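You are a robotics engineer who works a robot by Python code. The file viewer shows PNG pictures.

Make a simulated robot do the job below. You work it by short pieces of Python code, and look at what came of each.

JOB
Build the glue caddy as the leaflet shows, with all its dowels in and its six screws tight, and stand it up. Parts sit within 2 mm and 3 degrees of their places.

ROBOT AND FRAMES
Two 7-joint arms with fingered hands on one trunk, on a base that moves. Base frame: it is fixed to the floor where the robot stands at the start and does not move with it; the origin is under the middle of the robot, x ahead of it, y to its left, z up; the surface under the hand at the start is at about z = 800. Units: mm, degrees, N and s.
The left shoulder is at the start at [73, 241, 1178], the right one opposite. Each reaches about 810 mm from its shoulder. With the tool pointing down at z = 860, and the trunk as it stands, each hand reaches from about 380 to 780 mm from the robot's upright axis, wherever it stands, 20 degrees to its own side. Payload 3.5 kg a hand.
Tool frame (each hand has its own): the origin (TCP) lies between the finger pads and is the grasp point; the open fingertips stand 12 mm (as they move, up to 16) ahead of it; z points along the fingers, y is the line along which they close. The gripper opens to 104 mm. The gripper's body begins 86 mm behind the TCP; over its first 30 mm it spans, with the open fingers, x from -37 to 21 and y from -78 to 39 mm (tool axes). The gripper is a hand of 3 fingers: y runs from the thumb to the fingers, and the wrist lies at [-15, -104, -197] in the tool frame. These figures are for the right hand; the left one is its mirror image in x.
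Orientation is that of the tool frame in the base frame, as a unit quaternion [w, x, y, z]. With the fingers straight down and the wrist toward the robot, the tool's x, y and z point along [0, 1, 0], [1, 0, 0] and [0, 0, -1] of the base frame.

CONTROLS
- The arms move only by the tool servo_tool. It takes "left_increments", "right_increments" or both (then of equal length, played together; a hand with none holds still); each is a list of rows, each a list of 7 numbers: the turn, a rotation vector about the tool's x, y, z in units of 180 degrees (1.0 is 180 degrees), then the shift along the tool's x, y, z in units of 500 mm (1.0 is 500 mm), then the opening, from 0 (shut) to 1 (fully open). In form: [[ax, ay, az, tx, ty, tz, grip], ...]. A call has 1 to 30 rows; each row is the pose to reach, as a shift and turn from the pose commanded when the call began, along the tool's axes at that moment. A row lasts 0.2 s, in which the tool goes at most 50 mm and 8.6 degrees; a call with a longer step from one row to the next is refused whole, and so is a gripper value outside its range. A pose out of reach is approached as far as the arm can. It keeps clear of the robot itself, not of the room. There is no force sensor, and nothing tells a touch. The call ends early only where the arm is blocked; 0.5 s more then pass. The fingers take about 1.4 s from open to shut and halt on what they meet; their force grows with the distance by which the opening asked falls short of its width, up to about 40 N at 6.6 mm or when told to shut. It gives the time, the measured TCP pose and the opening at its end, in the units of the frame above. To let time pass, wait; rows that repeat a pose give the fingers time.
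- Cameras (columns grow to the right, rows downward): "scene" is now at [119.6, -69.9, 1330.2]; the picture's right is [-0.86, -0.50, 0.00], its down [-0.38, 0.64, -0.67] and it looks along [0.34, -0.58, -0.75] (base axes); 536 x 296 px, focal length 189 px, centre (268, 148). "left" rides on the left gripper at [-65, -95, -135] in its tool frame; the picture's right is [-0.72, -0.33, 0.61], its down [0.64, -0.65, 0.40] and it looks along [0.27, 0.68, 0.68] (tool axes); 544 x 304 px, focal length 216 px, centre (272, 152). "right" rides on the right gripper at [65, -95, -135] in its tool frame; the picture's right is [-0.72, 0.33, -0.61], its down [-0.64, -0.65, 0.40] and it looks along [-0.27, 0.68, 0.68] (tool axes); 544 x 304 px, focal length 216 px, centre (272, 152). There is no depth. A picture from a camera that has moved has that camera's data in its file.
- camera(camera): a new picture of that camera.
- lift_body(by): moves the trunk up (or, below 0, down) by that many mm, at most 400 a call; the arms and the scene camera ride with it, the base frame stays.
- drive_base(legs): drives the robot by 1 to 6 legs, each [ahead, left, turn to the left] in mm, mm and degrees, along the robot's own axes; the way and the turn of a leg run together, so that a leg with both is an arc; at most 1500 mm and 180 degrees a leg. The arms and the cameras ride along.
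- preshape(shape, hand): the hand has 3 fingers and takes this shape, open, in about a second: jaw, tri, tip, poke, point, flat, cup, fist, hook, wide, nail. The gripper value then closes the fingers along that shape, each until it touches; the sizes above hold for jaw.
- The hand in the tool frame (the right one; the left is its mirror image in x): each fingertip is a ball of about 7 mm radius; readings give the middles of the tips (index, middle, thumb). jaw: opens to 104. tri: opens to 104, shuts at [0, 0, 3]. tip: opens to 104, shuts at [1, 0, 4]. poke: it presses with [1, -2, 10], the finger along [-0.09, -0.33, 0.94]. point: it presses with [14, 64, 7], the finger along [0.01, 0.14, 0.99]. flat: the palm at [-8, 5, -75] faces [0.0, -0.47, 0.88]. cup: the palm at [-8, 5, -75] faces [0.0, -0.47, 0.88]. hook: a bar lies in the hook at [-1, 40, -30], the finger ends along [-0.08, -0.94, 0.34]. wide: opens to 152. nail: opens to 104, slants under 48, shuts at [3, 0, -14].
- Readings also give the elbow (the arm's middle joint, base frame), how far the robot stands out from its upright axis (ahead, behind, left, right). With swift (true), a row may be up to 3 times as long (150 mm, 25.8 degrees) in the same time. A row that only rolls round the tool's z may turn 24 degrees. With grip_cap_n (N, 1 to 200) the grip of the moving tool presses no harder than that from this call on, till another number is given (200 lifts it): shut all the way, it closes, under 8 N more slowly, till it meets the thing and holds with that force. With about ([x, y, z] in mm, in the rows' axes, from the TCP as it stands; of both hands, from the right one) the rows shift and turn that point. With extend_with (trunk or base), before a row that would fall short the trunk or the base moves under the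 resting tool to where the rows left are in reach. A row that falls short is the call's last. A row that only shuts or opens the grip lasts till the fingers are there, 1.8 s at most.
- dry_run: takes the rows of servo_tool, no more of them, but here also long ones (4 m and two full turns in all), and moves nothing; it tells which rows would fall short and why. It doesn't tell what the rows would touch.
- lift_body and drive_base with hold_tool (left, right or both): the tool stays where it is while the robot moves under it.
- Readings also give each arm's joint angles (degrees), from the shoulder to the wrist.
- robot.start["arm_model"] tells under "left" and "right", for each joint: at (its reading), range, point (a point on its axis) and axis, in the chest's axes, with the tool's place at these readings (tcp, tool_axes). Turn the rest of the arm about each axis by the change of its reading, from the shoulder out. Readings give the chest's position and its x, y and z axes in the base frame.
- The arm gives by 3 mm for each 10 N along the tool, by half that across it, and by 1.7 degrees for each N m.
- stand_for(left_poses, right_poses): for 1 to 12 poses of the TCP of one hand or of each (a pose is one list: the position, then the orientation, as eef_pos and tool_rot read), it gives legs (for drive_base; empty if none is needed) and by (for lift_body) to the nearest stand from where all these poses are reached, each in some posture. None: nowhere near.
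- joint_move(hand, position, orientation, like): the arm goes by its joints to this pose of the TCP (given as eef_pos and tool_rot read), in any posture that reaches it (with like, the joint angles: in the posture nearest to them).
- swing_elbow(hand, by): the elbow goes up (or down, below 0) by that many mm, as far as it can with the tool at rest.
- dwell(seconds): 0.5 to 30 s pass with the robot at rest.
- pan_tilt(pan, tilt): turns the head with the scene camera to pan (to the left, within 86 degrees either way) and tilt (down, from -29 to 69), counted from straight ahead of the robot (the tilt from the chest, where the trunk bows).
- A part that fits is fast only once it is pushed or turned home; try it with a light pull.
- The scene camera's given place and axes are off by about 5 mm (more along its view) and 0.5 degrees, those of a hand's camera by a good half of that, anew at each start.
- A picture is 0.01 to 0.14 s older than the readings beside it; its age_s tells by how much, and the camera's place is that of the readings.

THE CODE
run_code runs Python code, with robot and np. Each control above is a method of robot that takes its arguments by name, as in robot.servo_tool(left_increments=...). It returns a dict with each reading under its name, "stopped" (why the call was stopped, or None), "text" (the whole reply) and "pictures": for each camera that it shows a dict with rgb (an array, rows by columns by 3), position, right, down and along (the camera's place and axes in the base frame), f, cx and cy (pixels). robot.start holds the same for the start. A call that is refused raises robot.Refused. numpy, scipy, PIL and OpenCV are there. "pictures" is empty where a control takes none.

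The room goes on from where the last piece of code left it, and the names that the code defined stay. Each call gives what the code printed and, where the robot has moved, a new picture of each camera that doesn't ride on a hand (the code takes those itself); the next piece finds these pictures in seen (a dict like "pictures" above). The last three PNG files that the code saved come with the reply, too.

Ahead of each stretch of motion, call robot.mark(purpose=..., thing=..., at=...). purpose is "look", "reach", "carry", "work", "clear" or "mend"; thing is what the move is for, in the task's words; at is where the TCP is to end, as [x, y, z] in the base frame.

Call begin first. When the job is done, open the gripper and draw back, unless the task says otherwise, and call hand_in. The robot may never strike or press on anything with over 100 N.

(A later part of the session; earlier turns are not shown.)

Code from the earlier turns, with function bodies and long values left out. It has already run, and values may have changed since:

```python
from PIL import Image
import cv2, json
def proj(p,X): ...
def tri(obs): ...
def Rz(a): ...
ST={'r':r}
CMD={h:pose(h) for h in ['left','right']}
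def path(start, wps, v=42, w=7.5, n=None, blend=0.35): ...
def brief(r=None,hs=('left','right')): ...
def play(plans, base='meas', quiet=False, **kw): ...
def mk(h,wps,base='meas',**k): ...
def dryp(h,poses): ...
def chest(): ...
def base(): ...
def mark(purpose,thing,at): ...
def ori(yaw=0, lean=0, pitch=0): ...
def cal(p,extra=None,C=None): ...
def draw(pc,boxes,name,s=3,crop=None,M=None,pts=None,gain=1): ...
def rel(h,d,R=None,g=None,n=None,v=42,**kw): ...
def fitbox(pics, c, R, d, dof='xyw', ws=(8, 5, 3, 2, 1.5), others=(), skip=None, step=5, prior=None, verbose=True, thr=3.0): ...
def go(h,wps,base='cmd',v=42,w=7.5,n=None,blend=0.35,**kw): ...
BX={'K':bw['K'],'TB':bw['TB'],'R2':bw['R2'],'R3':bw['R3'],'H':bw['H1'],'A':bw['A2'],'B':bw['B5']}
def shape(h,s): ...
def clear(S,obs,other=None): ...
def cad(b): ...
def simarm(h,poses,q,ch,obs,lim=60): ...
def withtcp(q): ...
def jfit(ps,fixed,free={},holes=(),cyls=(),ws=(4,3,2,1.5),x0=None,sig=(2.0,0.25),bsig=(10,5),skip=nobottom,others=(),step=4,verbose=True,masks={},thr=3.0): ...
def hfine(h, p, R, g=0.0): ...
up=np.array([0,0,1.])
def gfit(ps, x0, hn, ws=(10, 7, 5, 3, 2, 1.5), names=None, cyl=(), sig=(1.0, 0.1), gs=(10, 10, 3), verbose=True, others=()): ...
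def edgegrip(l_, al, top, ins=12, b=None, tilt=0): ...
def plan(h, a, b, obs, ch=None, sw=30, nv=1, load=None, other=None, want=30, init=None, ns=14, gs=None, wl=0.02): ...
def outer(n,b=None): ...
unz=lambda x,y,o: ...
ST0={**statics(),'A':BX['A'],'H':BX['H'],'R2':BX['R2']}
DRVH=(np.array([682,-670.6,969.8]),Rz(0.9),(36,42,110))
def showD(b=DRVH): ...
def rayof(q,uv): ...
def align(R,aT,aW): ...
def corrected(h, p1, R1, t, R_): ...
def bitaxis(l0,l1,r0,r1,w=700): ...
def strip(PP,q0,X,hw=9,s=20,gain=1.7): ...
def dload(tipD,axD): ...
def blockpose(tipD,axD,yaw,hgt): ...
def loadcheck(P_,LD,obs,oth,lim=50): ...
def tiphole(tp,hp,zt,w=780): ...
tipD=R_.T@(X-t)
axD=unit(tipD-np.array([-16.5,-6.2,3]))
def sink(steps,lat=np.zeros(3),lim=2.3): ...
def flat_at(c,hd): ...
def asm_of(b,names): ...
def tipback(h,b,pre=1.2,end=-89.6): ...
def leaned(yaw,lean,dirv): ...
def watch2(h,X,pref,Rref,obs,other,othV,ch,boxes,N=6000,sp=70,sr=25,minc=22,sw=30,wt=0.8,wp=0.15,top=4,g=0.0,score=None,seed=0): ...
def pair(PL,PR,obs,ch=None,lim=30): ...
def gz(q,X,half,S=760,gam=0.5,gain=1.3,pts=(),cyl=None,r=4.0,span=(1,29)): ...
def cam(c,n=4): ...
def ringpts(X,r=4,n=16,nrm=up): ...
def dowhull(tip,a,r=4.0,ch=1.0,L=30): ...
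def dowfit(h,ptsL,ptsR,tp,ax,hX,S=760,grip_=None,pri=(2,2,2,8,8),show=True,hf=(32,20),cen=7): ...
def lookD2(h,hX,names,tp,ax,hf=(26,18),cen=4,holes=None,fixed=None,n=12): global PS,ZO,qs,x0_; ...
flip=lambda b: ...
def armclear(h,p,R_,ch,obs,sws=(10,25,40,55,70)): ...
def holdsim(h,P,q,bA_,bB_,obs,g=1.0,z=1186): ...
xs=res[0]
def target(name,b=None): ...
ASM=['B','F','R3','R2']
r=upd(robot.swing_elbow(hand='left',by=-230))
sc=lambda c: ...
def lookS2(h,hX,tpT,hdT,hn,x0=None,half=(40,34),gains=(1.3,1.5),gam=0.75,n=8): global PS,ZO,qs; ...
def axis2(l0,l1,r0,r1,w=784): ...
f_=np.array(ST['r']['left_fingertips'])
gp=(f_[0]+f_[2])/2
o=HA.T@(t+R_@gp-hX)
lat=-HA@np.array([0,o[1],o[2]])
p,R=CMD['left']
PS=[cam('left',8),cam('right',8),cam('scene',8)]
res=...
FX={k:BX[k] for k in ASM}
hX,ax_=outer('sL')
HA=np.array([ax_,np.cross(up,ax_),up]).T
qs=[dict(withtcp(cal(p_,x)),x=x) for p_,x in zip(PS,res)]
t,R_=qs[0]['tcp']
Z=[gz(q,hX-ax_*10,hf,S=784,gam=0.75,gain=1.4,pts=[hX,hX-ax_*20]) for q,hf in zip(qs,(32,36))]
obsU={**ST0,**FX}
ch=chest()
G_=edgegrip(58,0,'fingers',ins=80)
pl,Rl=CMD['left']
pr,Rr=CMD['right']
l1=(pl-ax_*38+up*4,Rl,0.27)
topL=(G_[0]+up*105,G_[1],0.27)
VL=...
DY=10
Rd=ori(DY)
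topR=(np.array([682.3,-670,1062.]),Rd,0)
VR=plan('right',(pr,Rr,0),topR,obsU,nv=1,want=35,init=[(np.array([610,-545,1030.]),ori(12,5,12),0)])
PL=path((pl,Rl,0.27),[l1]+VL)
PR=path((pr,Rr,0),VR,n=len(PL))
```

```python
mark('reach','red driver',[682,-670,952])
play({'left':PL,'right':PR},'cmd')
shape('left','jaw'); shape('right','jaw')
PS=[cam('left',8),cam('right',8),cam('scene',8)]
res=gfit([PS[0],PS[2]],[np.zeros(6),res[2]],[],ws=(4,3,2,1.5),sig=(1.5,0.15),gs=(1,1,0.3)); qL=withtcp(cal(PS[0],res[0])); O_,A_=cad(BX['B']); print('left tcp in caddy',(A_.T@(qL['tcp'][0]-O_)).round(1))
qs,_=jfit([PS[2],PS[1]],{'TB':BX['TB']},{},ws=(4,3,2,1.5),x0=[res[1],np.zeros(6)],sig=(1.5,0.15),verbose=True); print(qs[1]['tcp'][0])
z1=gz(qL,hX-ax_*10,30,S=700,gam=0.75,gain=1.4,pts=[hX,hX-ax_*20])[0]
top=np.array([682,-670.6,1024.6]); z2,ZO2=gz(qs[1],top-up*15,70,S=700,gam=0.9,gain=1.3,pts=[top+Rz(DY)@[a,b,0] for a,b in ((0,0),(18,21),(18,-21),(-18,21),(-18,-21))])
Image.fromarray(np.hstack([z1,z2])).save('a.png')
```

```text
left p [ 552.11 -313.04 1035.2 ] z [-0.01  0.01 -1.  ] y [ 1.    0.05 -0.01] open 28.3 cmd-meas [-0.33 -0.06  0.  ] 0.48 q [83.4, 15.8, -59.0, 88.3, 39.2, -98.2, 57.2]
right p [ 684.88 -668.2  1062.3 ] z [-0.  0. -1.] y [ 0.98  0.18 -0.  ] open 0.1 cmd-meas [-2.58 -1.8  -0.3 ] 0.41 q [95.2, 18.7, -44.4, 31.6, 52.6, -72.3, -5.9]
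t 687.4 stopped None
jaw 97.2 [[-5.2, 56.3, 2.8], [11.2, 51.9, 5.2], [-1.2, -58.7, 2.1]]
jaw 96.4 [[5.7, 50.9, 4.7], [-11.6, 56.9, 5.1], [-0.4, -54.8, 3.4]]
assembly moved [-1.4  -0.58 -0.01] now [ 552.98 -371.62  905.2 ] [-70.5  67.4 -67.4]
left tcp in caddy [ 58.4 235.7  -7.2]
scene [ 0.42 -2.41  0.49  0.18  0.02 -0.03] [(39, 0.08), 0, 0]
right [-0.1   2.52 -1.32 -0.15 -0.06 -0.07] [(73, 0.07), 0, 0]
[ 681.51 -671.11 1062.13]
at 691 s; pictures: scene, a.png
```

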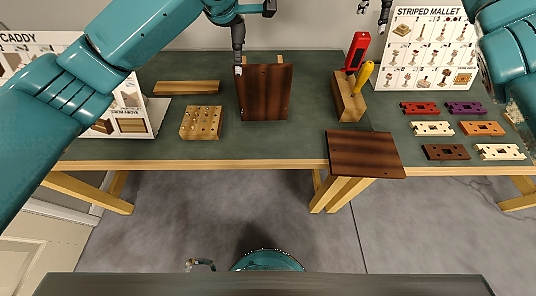

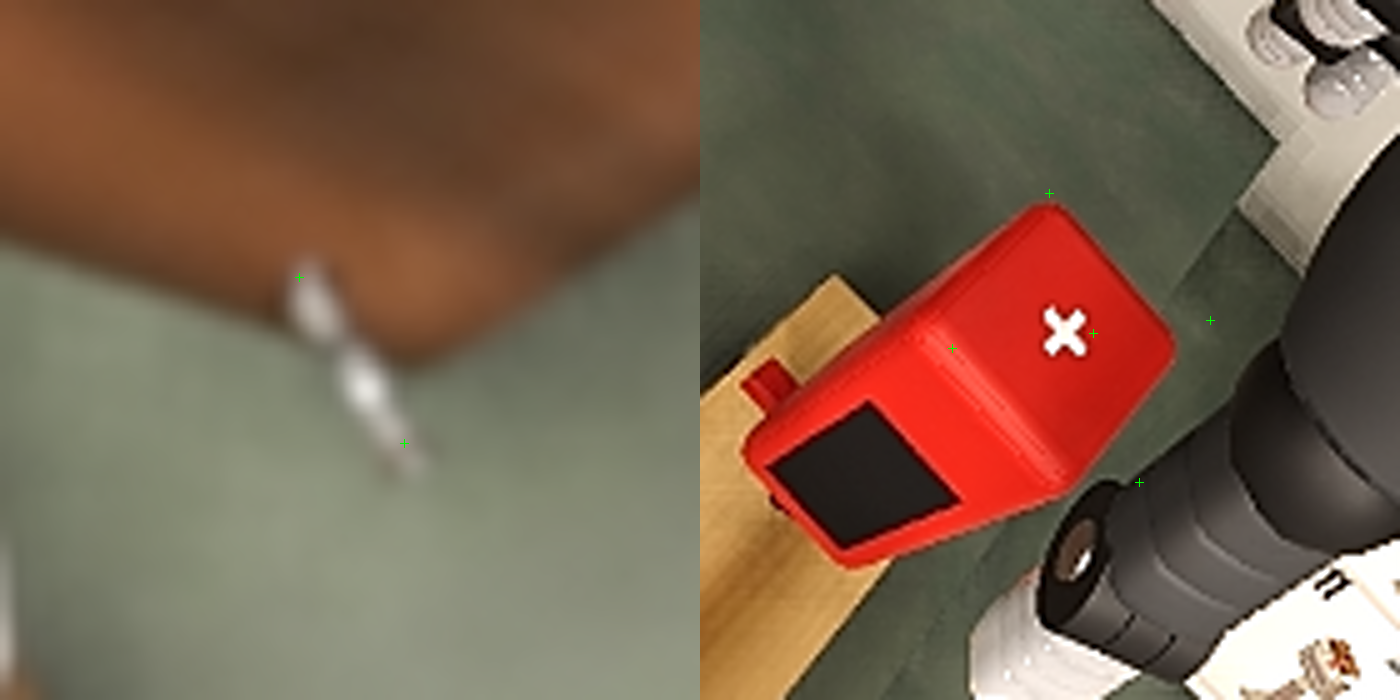

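```python
def onz(q,uv,z): d=rayof(q,uv); return q['position']+d*(z-q['position'][2])/d[2]
for z in (1024.6,1022):
    c_=onz(qs[1],unz(1064-700,332,ZO2),z); a=onz(qs[1],unz(1062-700,213,ZO2),z); b=onz(qs[1],unz(1165-700,327,ZO2),z); a2=onz(qs[1],unz(940-700,330,ZO2),z); b2_=onz(qs[1],unz(1062-700,472,ZO2),z)
    print(c_.round(1),np.degrees(np.arctan2(-(a-b)[0],(a-b)[1])).round(1),np.degrees(np.arctan2(-(a2-b2_)[0],(a2-b2_)[1])).round(1),(a-a2).round(1))
```

```text
[ 677.8 -666.3 1024.6] -1.3 -4.0 [33.7 -1.8  0. ]
[ 679.3 -666.9 1022. ] -1.3 -4.0 [34.2 -1.9  0. ]
at 691 s; pictures: none, as the robot has not moved
```

```python
import inspect
brief(ST['r'],('left','right')); print(base(),chest())
```

```text
left p [ 552.03 -312.85 1034.9 ] z [-0.    0.01 -1.  ] y [ 1.    0.04 -0.  ] open 95.9 cmd-meas [-0.26 -0.25  0.3 ] 0.41 q [83.3, 15.9, -59.1, 88.4, 39.1, -98.2, 57.2]
right p [ 684.86 -668.43 1062.2 ] z [-0.  0. -1.] y [ 0.98  0.18 -0.  ] open 96.4 cmd-meas [-2.56 -1.57 -0.2 ] 0.22 q [95.1, 18.7, -44.4, 31.7, 52.5, -72.3, -5.7]
t 689.3 stopped None
(array([ -48.21, -382.4 ,    0.  ]), -0.29999999999999716) (array([   3.68, -383.36, 1185.8 ]), array([[ 0.99,  0.  ,  0.14],
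       [-0.  ,  1.  , -0.  ],
       [-0.14,  0.  ,  0.99]]))
at 691 s; pictures: none, as the robot has not moved
```

```python
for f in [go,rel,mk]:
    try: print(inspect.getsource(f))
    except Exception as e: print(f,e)
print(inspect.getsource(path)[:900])
PS=[cam('left',2),cam('right',2),cam('scene',2)]
Image.fromarray(np.vstack([cv2.resize(p['rgb'],None,fx=2,fy=2,interpolation=cv2.INTER_CUBIC) for p in PS[:2]])).save('a.png')
Image.fromarray(cv2.resize(PS[2]['rgb'],None,fx=2.5,fy=2.5,interpolation=cv2.INTER_CUBIC)).save('b.png')
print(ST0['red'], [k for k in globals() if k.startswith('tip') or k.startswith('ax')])
```

```text
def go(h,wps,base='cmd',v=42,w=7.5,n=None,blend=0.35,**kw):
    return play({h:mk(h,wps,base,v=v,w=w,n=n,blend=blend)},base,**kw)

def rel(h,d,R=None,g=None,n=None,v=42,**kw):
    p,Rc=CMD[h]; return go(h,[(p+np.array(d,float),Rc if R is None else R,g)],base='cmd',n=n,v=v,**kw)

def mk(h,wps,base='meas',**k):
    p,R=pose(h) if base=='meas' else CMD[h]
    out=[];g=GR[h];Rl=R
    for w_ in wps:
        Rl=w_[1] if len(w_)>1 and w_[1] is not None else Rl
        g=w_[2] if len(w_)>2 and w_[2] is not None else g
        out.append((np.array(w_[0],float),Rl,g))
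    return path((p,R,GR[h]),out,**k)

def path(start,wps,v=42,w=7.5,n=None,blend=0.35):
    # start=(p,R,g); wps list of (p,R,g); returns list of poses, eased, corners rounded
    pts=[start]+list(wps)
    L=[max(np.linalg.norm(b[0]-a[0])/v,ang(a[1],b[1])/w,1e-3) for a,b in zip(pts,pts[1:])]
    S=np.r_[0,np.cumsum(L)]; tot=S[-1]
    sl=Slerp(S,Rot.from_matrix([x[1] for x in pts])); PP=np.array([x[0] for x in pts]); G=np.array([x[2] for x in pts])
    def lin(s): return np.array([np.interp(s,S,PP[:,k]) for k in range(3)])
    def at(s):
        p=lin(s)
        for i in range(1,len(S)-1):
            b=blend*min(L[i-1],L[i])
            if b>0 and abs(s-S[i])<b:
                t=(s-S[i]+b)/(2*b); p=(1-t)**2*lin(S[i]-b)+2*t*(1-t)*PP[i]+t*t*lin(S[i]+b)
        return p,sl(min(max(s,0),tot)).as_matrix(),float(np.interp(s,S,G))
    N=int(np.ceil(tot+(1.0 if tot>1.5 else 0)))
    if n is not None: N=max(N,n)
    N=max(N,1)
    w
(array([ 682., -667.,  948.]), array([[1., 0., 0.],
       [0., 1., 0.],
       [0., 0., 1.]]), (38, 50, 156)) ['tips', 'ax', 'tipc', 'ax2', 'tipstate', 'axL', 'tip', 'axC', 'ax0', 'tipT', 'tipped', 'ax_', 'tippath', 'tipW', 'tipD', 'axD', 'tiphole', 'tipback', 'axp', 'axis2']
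at 693 s; pictures: a.png, b.png
```

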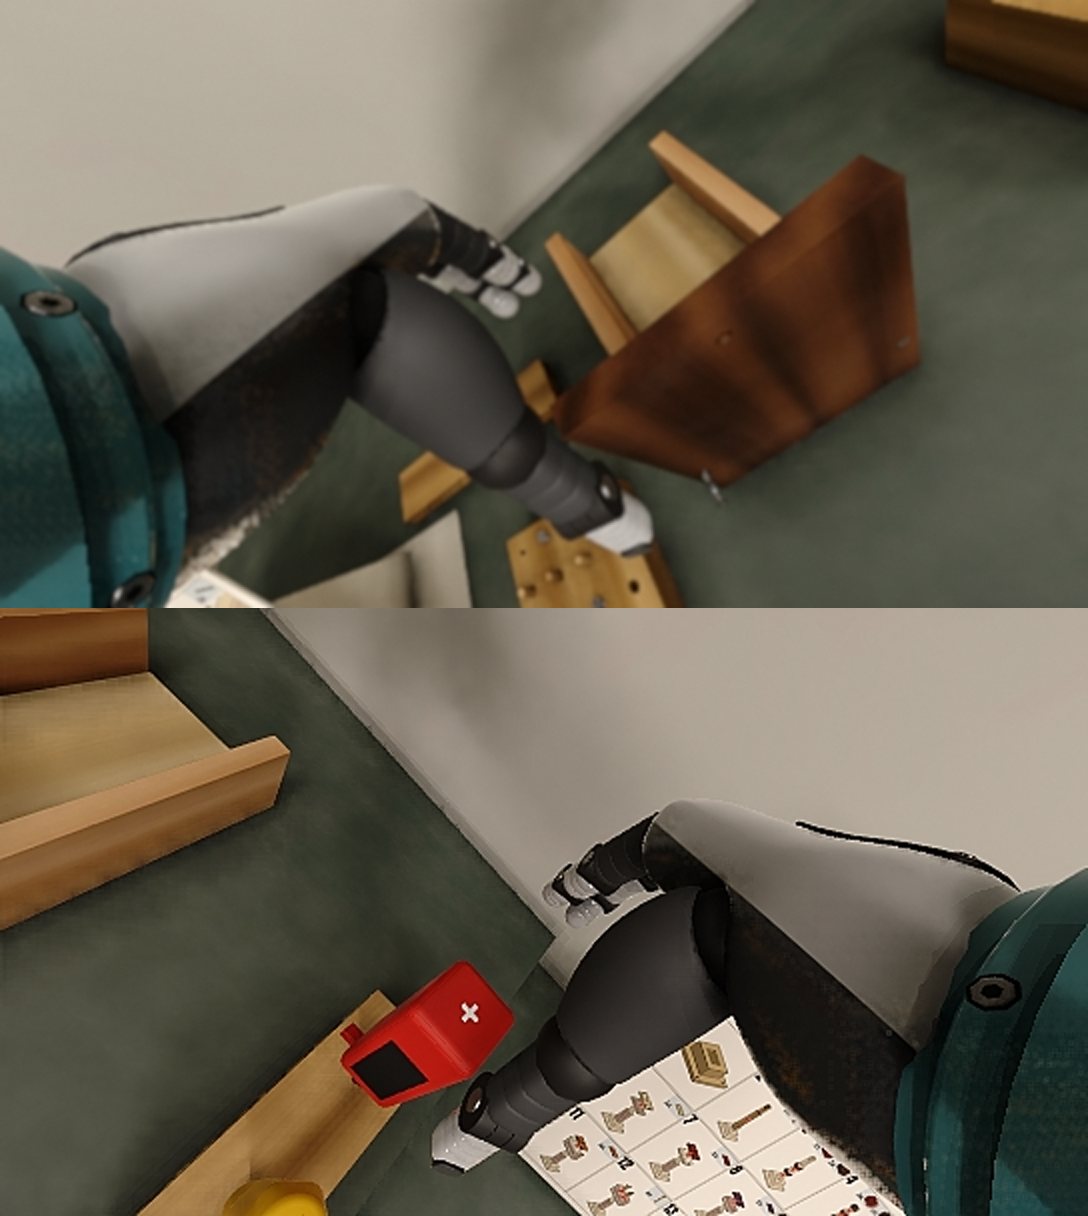

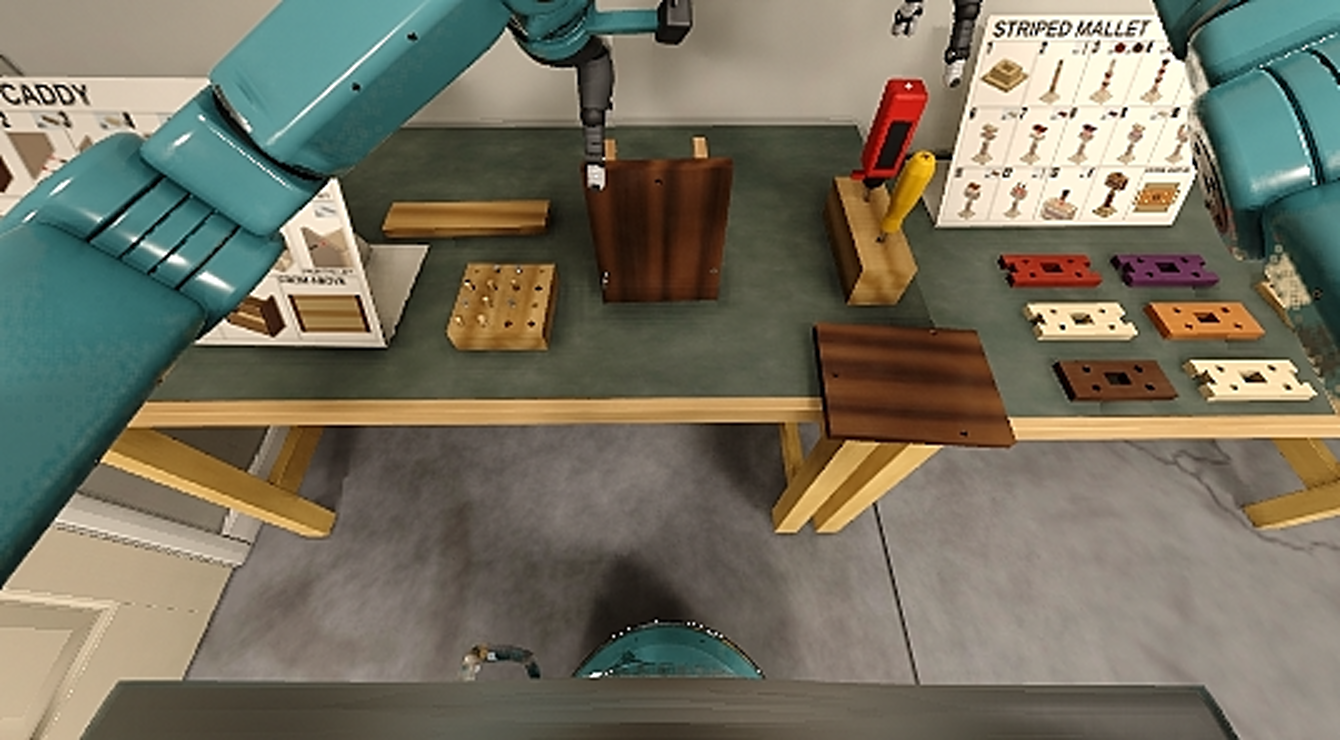

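```python
G_=edgegrip(58,0,'fingers',ins=80); print(G_[0])
mark('reach','screwdriver',np.array([682,-668.5,951.5]))
PL=mk('left',[(G_[0]+up*40,G_[1],0.62),(G_[0],G_[1],0.55)],'cmd',n=7)
PR=mk('right',[(np.array([681,-667.5,1035.]),ori(-2),0.85),(np.array([682,-668.5,956.]),ori(-2),0.7)],'cmd',n=7)
print(len(PL),len(PR))
play({'left':PL,'right':PR},'cmd')
PS=[cam('left',2),cam('right',2)]
Image.fromarray(np.vstack([cv2.resize(p['rgb'],None,fx=2,fy=2,interpolation=cv2.INTER_CUBIC) for p in PS[:2]])).save('a.png')
```

```text
[ 550.38 -313.68  930.2 ]
7 7
left p [ 549.6  -312.96  930.2 ] z [-0.01  0.01 -1.  ] y [ 1.    0.05 -0.01] open 56.6 cmd-meas [ 0.78 -0.73  0.  ] 0.63 q [73.0, 17.8, -64.5, 88.4, 31.8, -88.1, 60.6]
right p [ 684.54 -669.52  957.8 ] z [ 0.    0.01 -1.  ] y [ 1.   -0.03  0.  ] open 72.7 cmd-meas [-2.54  1.02 -1.8 ] 0.5 q [81.4, 21.1, -46.7, 42.6, 43.1, -65.1, 14.2]
t 695.1 stopped None
at 695 s; pictures: scene, a.png
```

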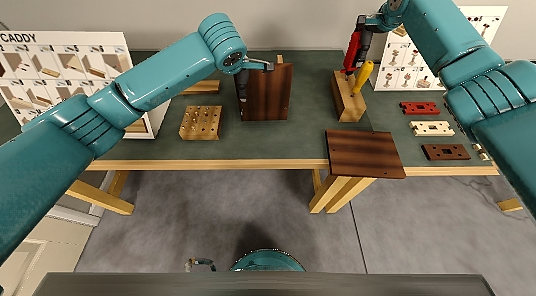

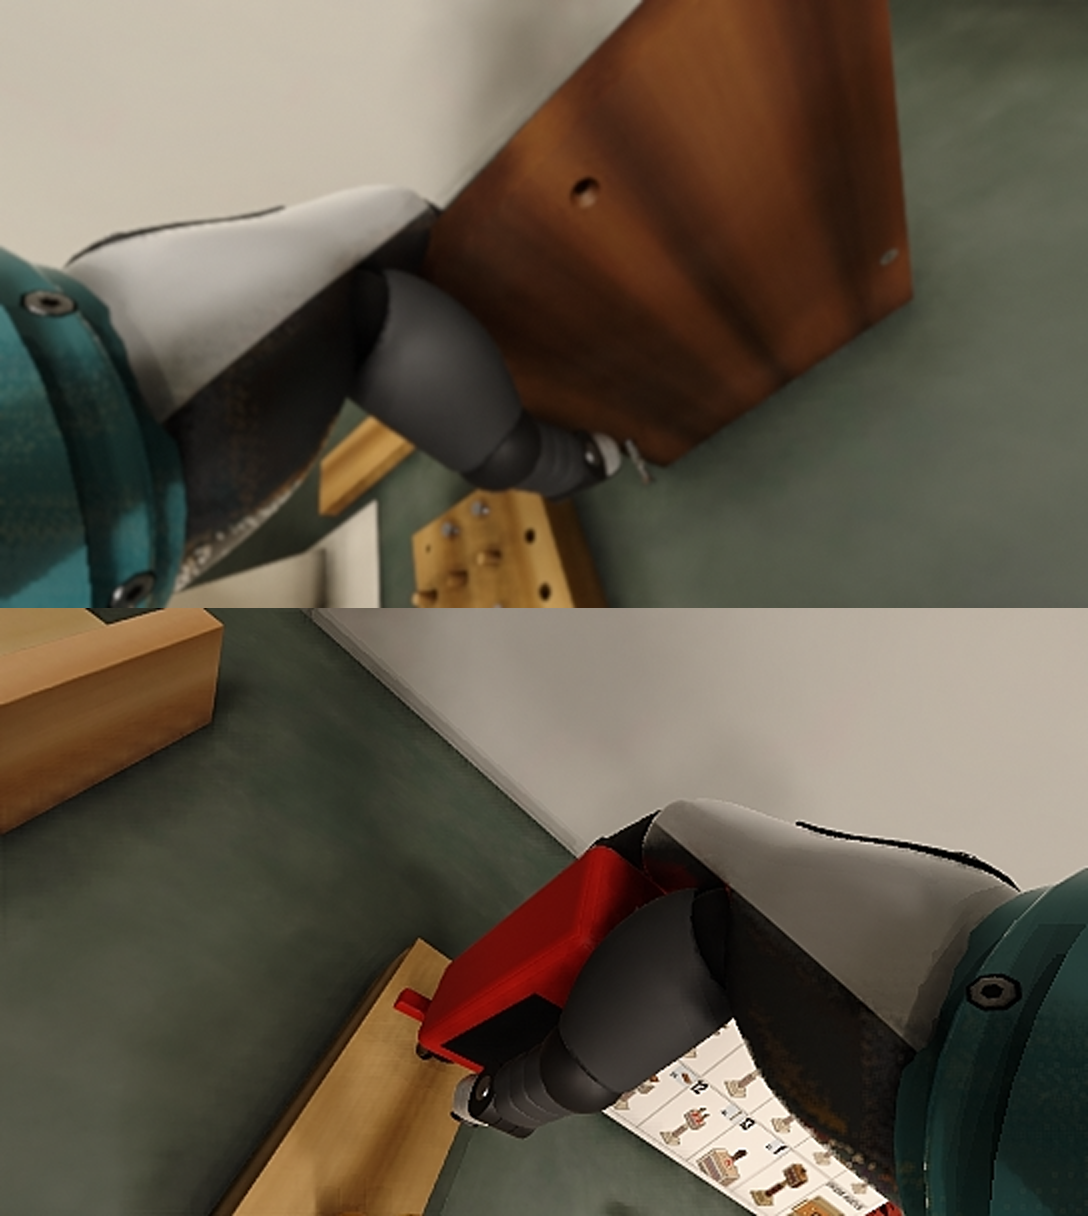

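```python
PS=[cam('scene',6),cam('right',6),cam('left',6)]
for p in PS[1:]:
    q=withtcp(cal(p)); print(p['name'],q['tcp'][0].round(1),CMD[p['name']][0].round(1))
print(DRVH, tipD, axD)
Z=[gz(cal(PS[0],xs),np.array([682,-668,980.]),36,gam=0.8,gain=1.2)[0],gz(cal(PS[1]),np.array([682,-668,950.]),90,gam=0.7,gain=1.3)[0]]
Image.fromarray(np.hstack(Z)).save('a.png'); print(ST['r']['right_fingertips'],ST['r']['left_fingertips'])
```

```text
right [ 684.7 -668.2  956.1] [ 682.  -668.5  956. ]
left [ 549.8 -313.5  930.3] [ 550.4 -313.7  930.2]
(array([ 682. , -670.6,  969.8]), array([[ 1.  , -0.02,  0.  ],
       [ 0.02,  1.  ,  0.  ],
       [ 0.  ,  0.  ,  1.  ]]), (36, 42, 110)) [-11.61 -27.63 141.  ] [ 0.04 -0.15  0.99]
[[6.0, 44.2, 3.6], [-11.6, 44.1, 3.7], [-0.3, -45.2, 2.9]] [[-5.7, 35.2, 4.1], [11.9, 35.2, 4.0], [-0.7, -35.8, 2.7]]
at 699 s; pictures: a.png
```

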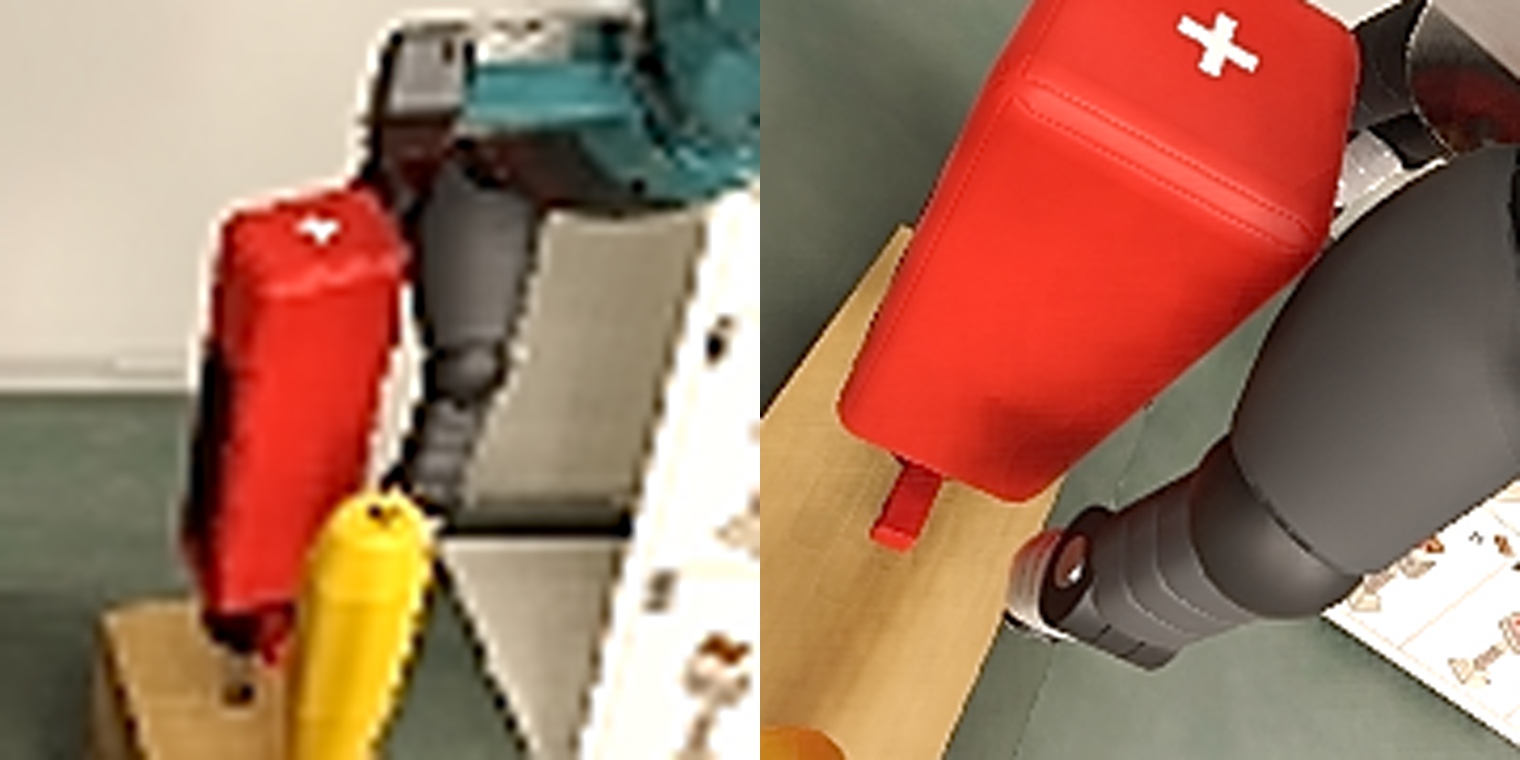

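```python
PS2=[cam('scene',1),cam('right',1),cam('scene',4),cam('right',4)]
Image.fromarray(np.vstack([cv2.resize(p['rgb'],None,fx=2,fy=2,interpolation=cv2.INTER_CUBIC) for p in (PS2[1],PS2[3])])).save('a.png')
Z=[gz(cal(p,xs),np.array([682,-668,950.]),50,gam=0.8,gain=1.2)[0] for p in (PS2[0],PS2[2])]
Image.fromarray(np.hstack(Z)).save('b.png'); brief(ST['r'],('right',))
```

```text
right p [ 684.54 -669.52  957.8 ] z [ 0.    0.01 -1.  ] y [ 1.   -0.03  0.  ] open 72.7 cmd-meas [-2.54  1.02 -1.8 ] 0.5 q [81.4, 21.1, -46.7, 42.6, 43.1, -65.1, 14.2]
t 695.1 stopped None
at 702 s; pictures: a.png, b.png
```

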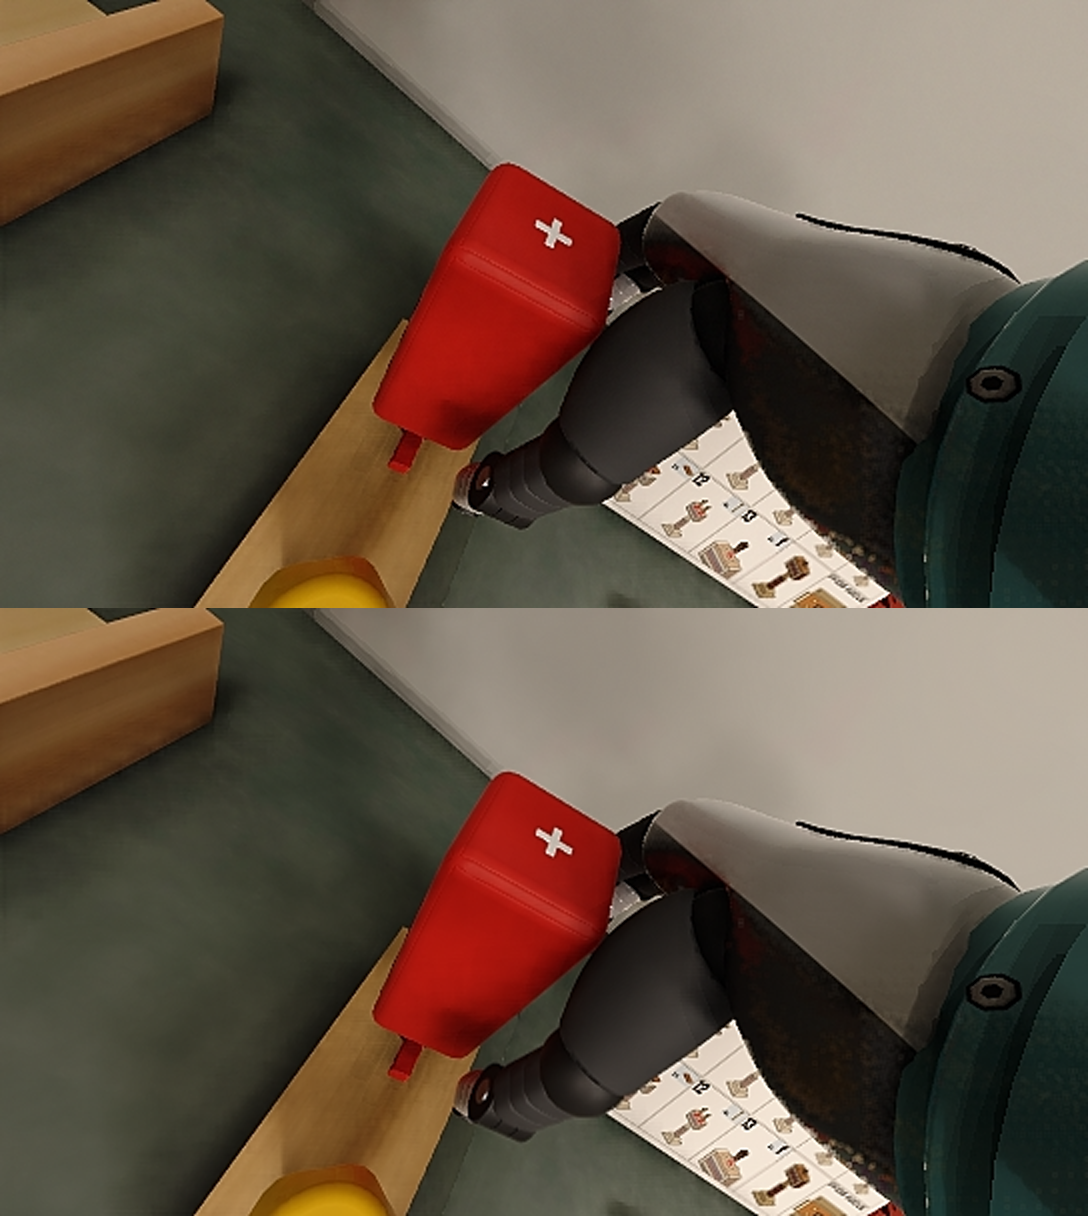

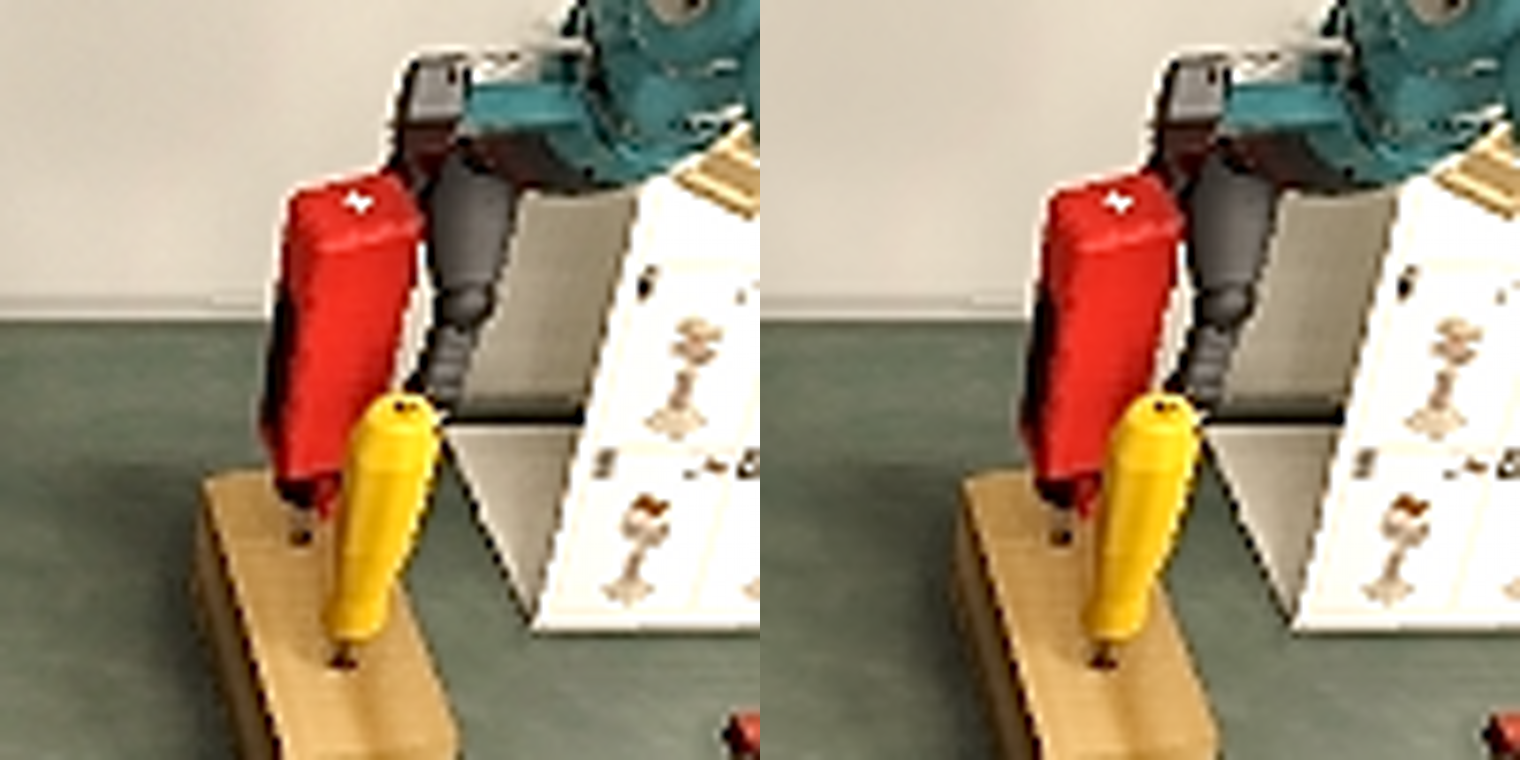

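```python
qs_=cal(PS2[2],xs); qr_=withtcp(cal(PS2[3]))
_,o=gz(qs_,np.array([682,-668,950.]),50)
X,e=tri([(qs_,*unz(359,200,o)),(qr_,554/2-.25,(842-608)/2-.25)]); print(X,e)
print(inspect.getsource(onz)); 
for nm,uv in dict(cross=(554,842),a=(505,775),b=(618,840),c=(600,925),d=(455,855)).items():
    print(nm,onz(qr_,uv[0]/2-.25,(uv[1]-608)/2-.25,1024.6).round(1))
print(qr_['tcp'],qr_['position'])
r=robot.camera(camera='right'); print({k:v for k,v in r.items() if k not in('pictures',)})
```

```text
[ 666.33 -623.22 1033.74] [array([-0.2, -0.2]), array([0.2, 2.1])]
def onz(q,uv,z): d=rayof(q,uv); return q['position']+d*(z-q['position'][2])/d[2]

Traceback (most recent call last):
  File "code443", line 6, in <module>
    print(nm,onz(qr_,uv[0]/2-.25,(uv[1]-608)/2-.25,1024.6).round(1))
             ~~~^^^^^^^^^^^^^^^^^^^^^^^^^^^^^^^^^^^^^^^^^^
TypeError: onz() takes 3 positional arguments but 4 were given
at 702 s; pictures: none, as the robot has not moved
```

```python
print(qr_['tcp'],qr_['position'],xs)
for nm,uv in dict(cross=(554,842),a=(505,775),b=(618,840),c=(600,925),d=(455,855)).items():
    print(nm,onz(qr_,(uv[0]/2-.25,(uv[1]-608)/2-.25),1024.6).round(1))
print('scene',onz(qs_,unz(359,200,o),1024.6), 'hole',onz(qs_,unz(302,537,o),869.6),'yellow hole',onz(qs_,unz(343,658,o),869.6),'yellow top',onz(qs_,unz(405,405,o),1003))
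bx={'TB':BX['TB'],'d':DRVH}
Image.fromarray(draw(qr_,bx,None,2.5,gain=1.3)).save('a.png')
uv=proj(qs_,np.array([682,-668,920.])).astype(int)
Image.fromarray(draw(qs_,bx,None,6,(uv[0]-70,0,uv[0]+70,140),gain=1.1)).save('b.png')
r=robot.camera(camera='right'); print({k:v for k,v in r.items() if k not in('pictures',)})
```

```text
(array([ 684.73, -668.21,  956.17]), array([[ 0.03,  1.  , -0.  ],
       [ 1.  , -0.03,  0.01],
       [ 0.01, -0.  , -1.  ]])) [ 591.62 -602.72 1091.55] [-0.09 -0.52 -1.5  -0.04  0.05  0.2 ]
cross [ 679.3 -625.9 1024.6]
a [ 686.3 -606.  1024.6]
b [ 701.4 -644.  1024.6]
c [ 666.7 -646.7 1024.6]
d [ 653.8 -607.9 1024.6]
scene [ 683.02 -631.2  1024.6 ] hole [ 682.91 -661.85  869.6 ] yellow hole [ 599.85 -662.35  869.6 ] yellow top [ 584.43 -632.71 1003.  ]
{'stopped': None, 'text': 'taken', 'taken': ''}
at 704 s; pictures: a.png, b.png
```

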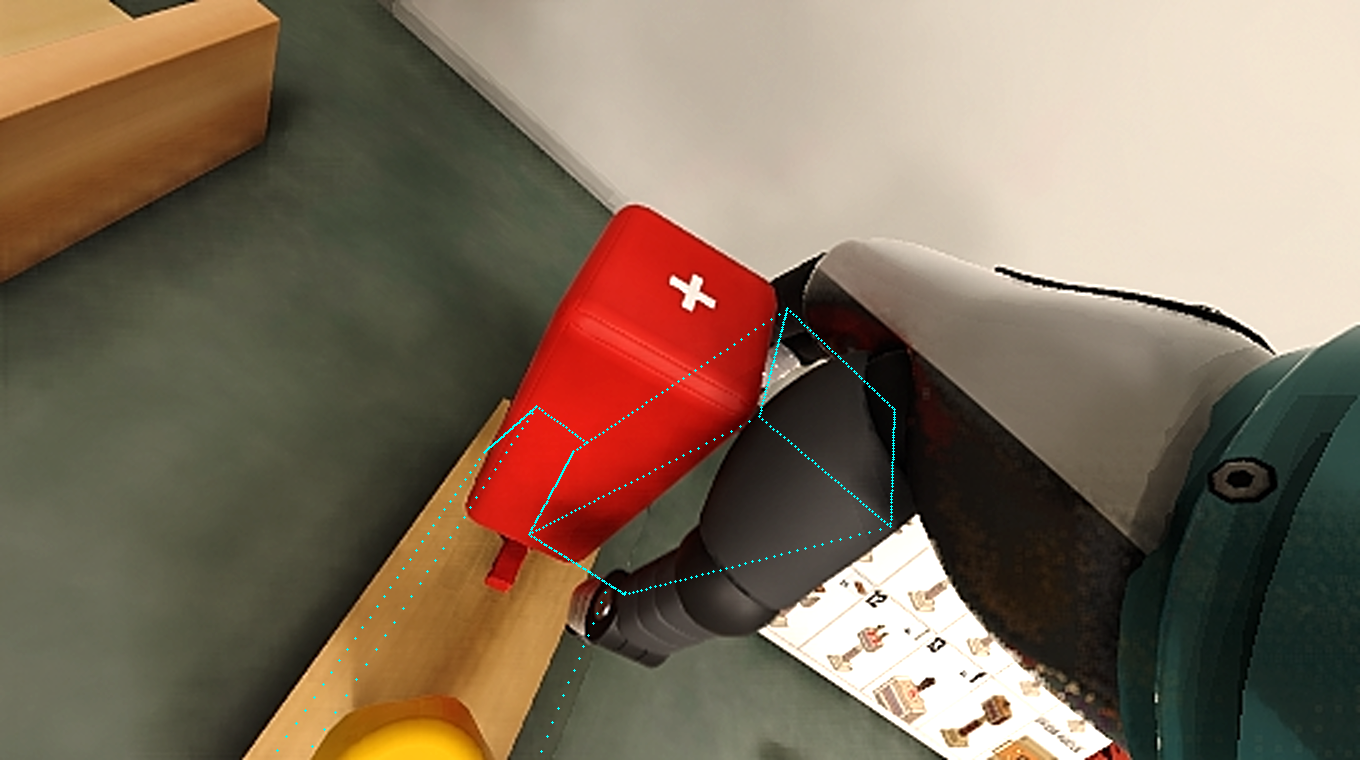

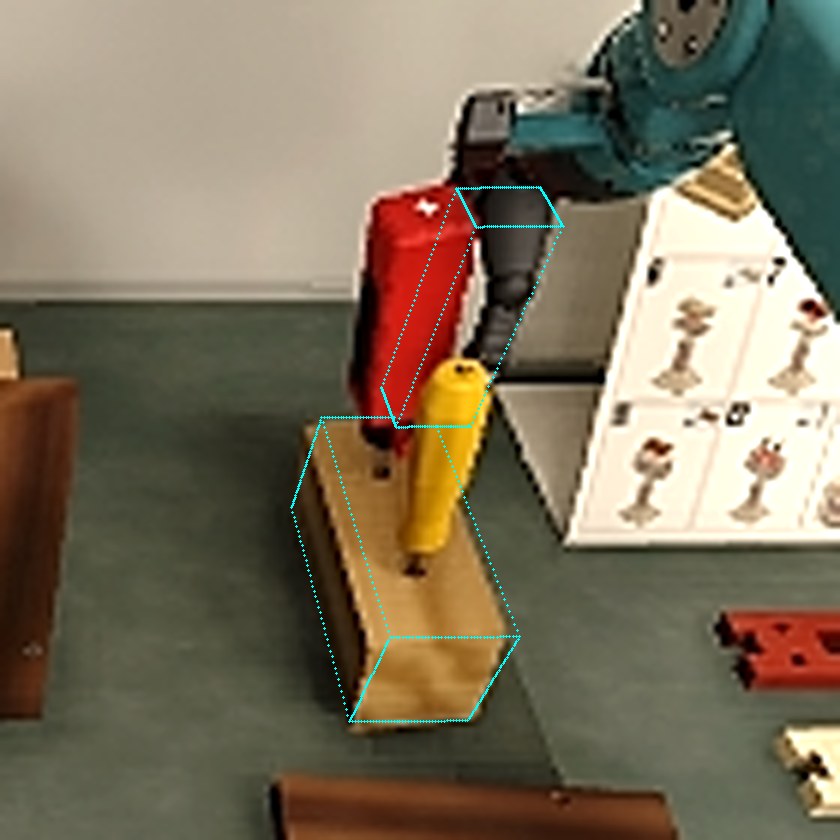

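```python
print(ST0['leaf2'],BX['TB'],ST0['yellow'])
p,R=CMD['right']
ob={k:v for k,v in ST0.items() if k not in('red',)}
for d in [(0,0,0),(0,-25,-3),(0,-48,-8),(0,-52,-8),(0,-52,80)]:
    S=hfine('right',p+np.array(d),R,0.7); print(d,{k:round(v) for k,v in clear(S,ob).items() if v<60})
print(onz(qs_,unz(535,630,o),800.2),onz(qs_,unz(442,425,o),800.2))
```

```text
(array([ 780., -960.,  900.]), array([[1., 0., 0.],
       [0., 1., 0.],
       [0., 0., 1.]]), (200, 380, 280)) (array([ 640.8 , -670.6 ,  834.91]), array([[-0.01, -1.  ,  0.  ],
       [ 1.  , -0.01,  0.  ],
       [ 0.  ,  0.  ,  1.  ]]), (np.float64(70.45783012985038), np.float64(189.9616813500364), np.float64(69.42677756819963))) (array([ 594., -670.,  936.]), array([[1., 0., 0.],
       [0., 1., 0.],
       [0., 0., 1.]]), (32, 32, 135))
(0, 0, 0) {'yellow': 13}
(0, -25, -3) {'yellow': 14, 'leaf2': 48}
(0, -48, -8) {'yellow': 26, 'leaf2': 25}
(0, -52, -8) {'yellow': 29, 'leaf2': 21}
(0, -52, 80) {'yellow': 46, 'leaf2': 32}
[ 697.37 -811.01  800.2 ] [ 873.48 -809.19  800.2 ]
at 704 s; pictures: none, as the robot has not moved
```

```python
p,R=CMD['right']
mark('mend','screwdriver block',p+np.array([0,-52,-8]))
N=10; s=(1-np.cos(np.pi*(np.arange(N)+1)/N))/2; th=np.radians(1.6+12.8*s)
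P=[(p+np.array([0,-(232*np.sin(a)-232*np.sin(np.radians(1.6))),232*(np.cos(a)-np.cos(np.radians(1.6)))]),R,0.7) for a in th]
print(P[-1][0]-p)
play({'right':P},'cmd')
PS2=[cam('scene',4),cam('right',4)]
qs_=cal(PS2[0],xs); qr_=withtcp(cal(PS2[1]))
Image.fromarray(draw(qr_,bx,None,2.5,gain=1.3)).save('a.png')
uv=proj(qs_,np.array([682,-668,920.])).astype(int)
Image.fromarray(draw(qs_,bx,None,6,(uv[0]-70,0,uv[0]+70,140),gain=1.1)).save('b.png')
```

```text
[  0.   -51.22  -7.2 ]
right p [ 682.15 -719.19  948.3 ] z [-0.  0. -1.] y [ 1.   -0.03 -0.  ] open 72.6 cmd-meas [-0.15 -0.53  0.5 ] 0.43 q [81.3, 24.0, -44.3, 37.9, 46.0, -62.3, 6.4]
t 706.2 stopped None
at 707 s; pictures: scene, a.png, b.png
```

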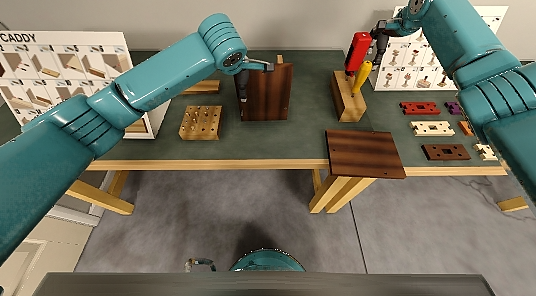

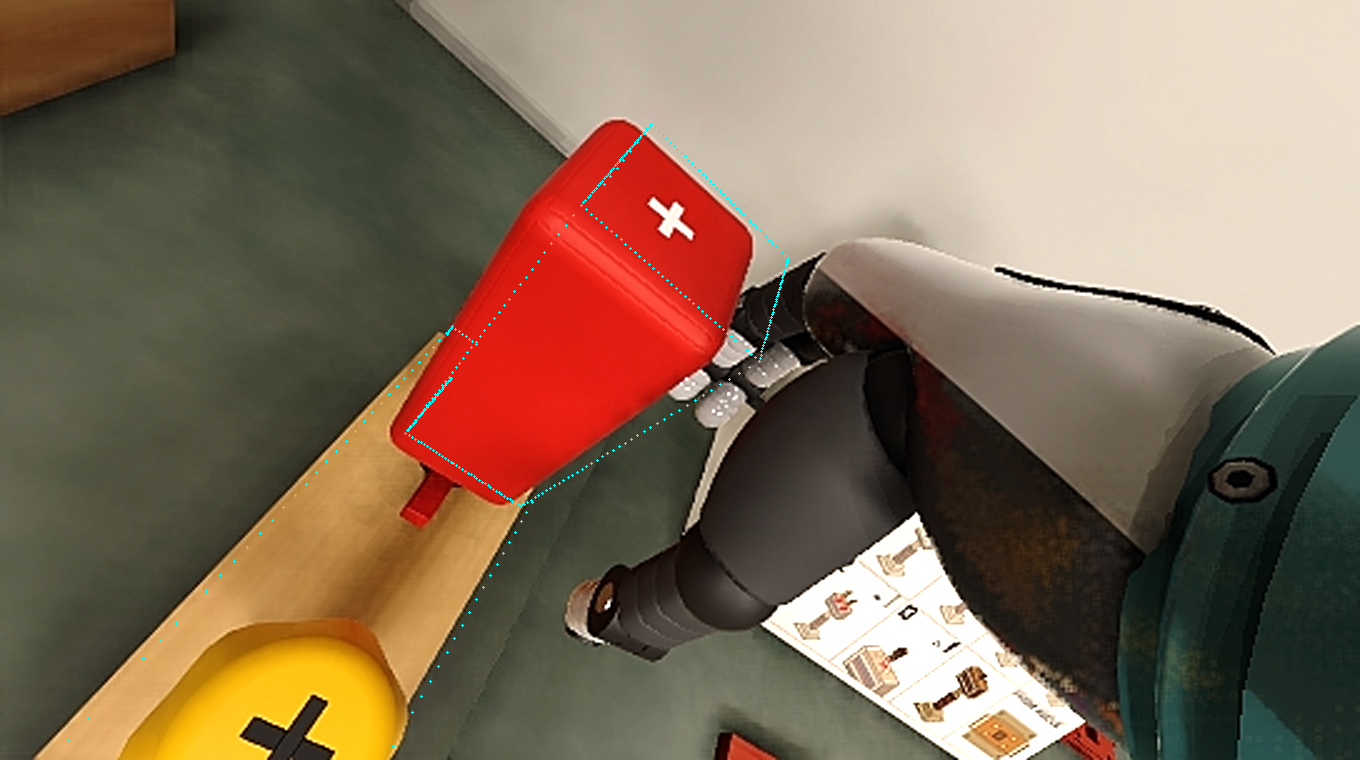

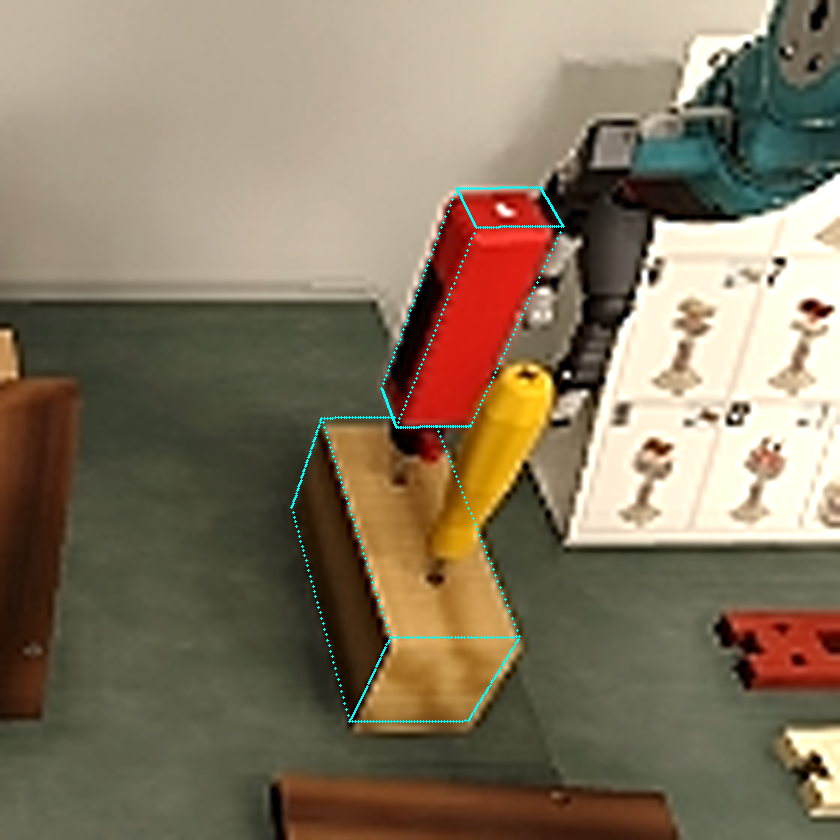

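```python
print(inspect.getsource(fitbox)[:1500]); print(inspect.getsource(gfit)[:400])
qs_=cal(cam('scene',8),xs); qr_=withtcp(cal(cam('right',8)))
print(qr_['tcp'][0])
Zs,o=gz(qs_,np.array([682,-668,950.]),40,gam=0.8,gain=1.2)
Zr,o2=gz(qr_,np.array([676,-668,975.]),90,gam=0.8,gain=1.3)
Image.fromarray(np.hstack([Zs,Zr])).save('a.png')
```

```text
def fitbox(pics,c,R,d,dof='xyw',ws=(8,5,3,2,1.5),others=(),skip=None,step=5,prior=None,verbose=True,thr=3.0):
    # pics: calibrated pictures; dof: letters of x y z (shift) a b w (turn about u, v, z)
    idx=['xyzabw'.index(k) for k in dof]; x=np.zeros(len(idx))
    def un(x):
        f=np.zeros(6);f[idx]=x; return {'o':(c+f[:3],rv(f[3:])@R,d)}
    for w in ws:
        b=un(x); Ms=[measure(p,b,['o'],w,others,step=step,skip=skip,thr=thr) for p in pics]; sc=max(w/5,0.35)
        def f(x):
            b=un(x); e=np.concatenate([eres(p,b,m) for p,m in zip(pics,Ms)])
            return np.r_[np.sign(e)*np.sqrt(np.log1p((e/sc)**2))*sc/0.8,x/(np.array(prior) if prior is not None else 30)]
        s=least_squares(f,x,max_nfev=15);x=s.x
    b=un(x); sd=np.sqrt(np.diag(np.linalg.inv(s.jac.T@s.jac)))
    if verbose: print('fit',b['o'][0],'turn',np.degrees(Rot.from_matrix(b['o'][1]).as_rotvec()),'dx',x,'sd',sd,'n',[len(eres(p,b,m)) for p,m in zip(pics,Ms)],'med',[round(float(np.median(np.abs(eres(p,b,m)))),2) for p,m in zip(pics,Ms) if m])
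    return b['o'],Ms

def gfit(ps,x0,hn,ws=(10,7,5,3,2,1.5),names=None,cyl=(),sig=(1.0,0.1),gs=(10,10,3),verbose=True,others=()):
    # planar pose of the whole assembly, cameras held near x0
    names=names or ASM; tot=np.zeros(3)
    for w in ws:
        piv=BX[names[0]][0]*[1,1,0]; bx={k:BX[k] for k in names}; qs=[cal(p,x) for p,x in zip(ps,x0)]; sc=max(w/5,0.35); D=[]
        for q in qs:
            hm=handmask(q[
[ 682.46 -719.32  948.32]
at 710 s; pictures: a.png
```

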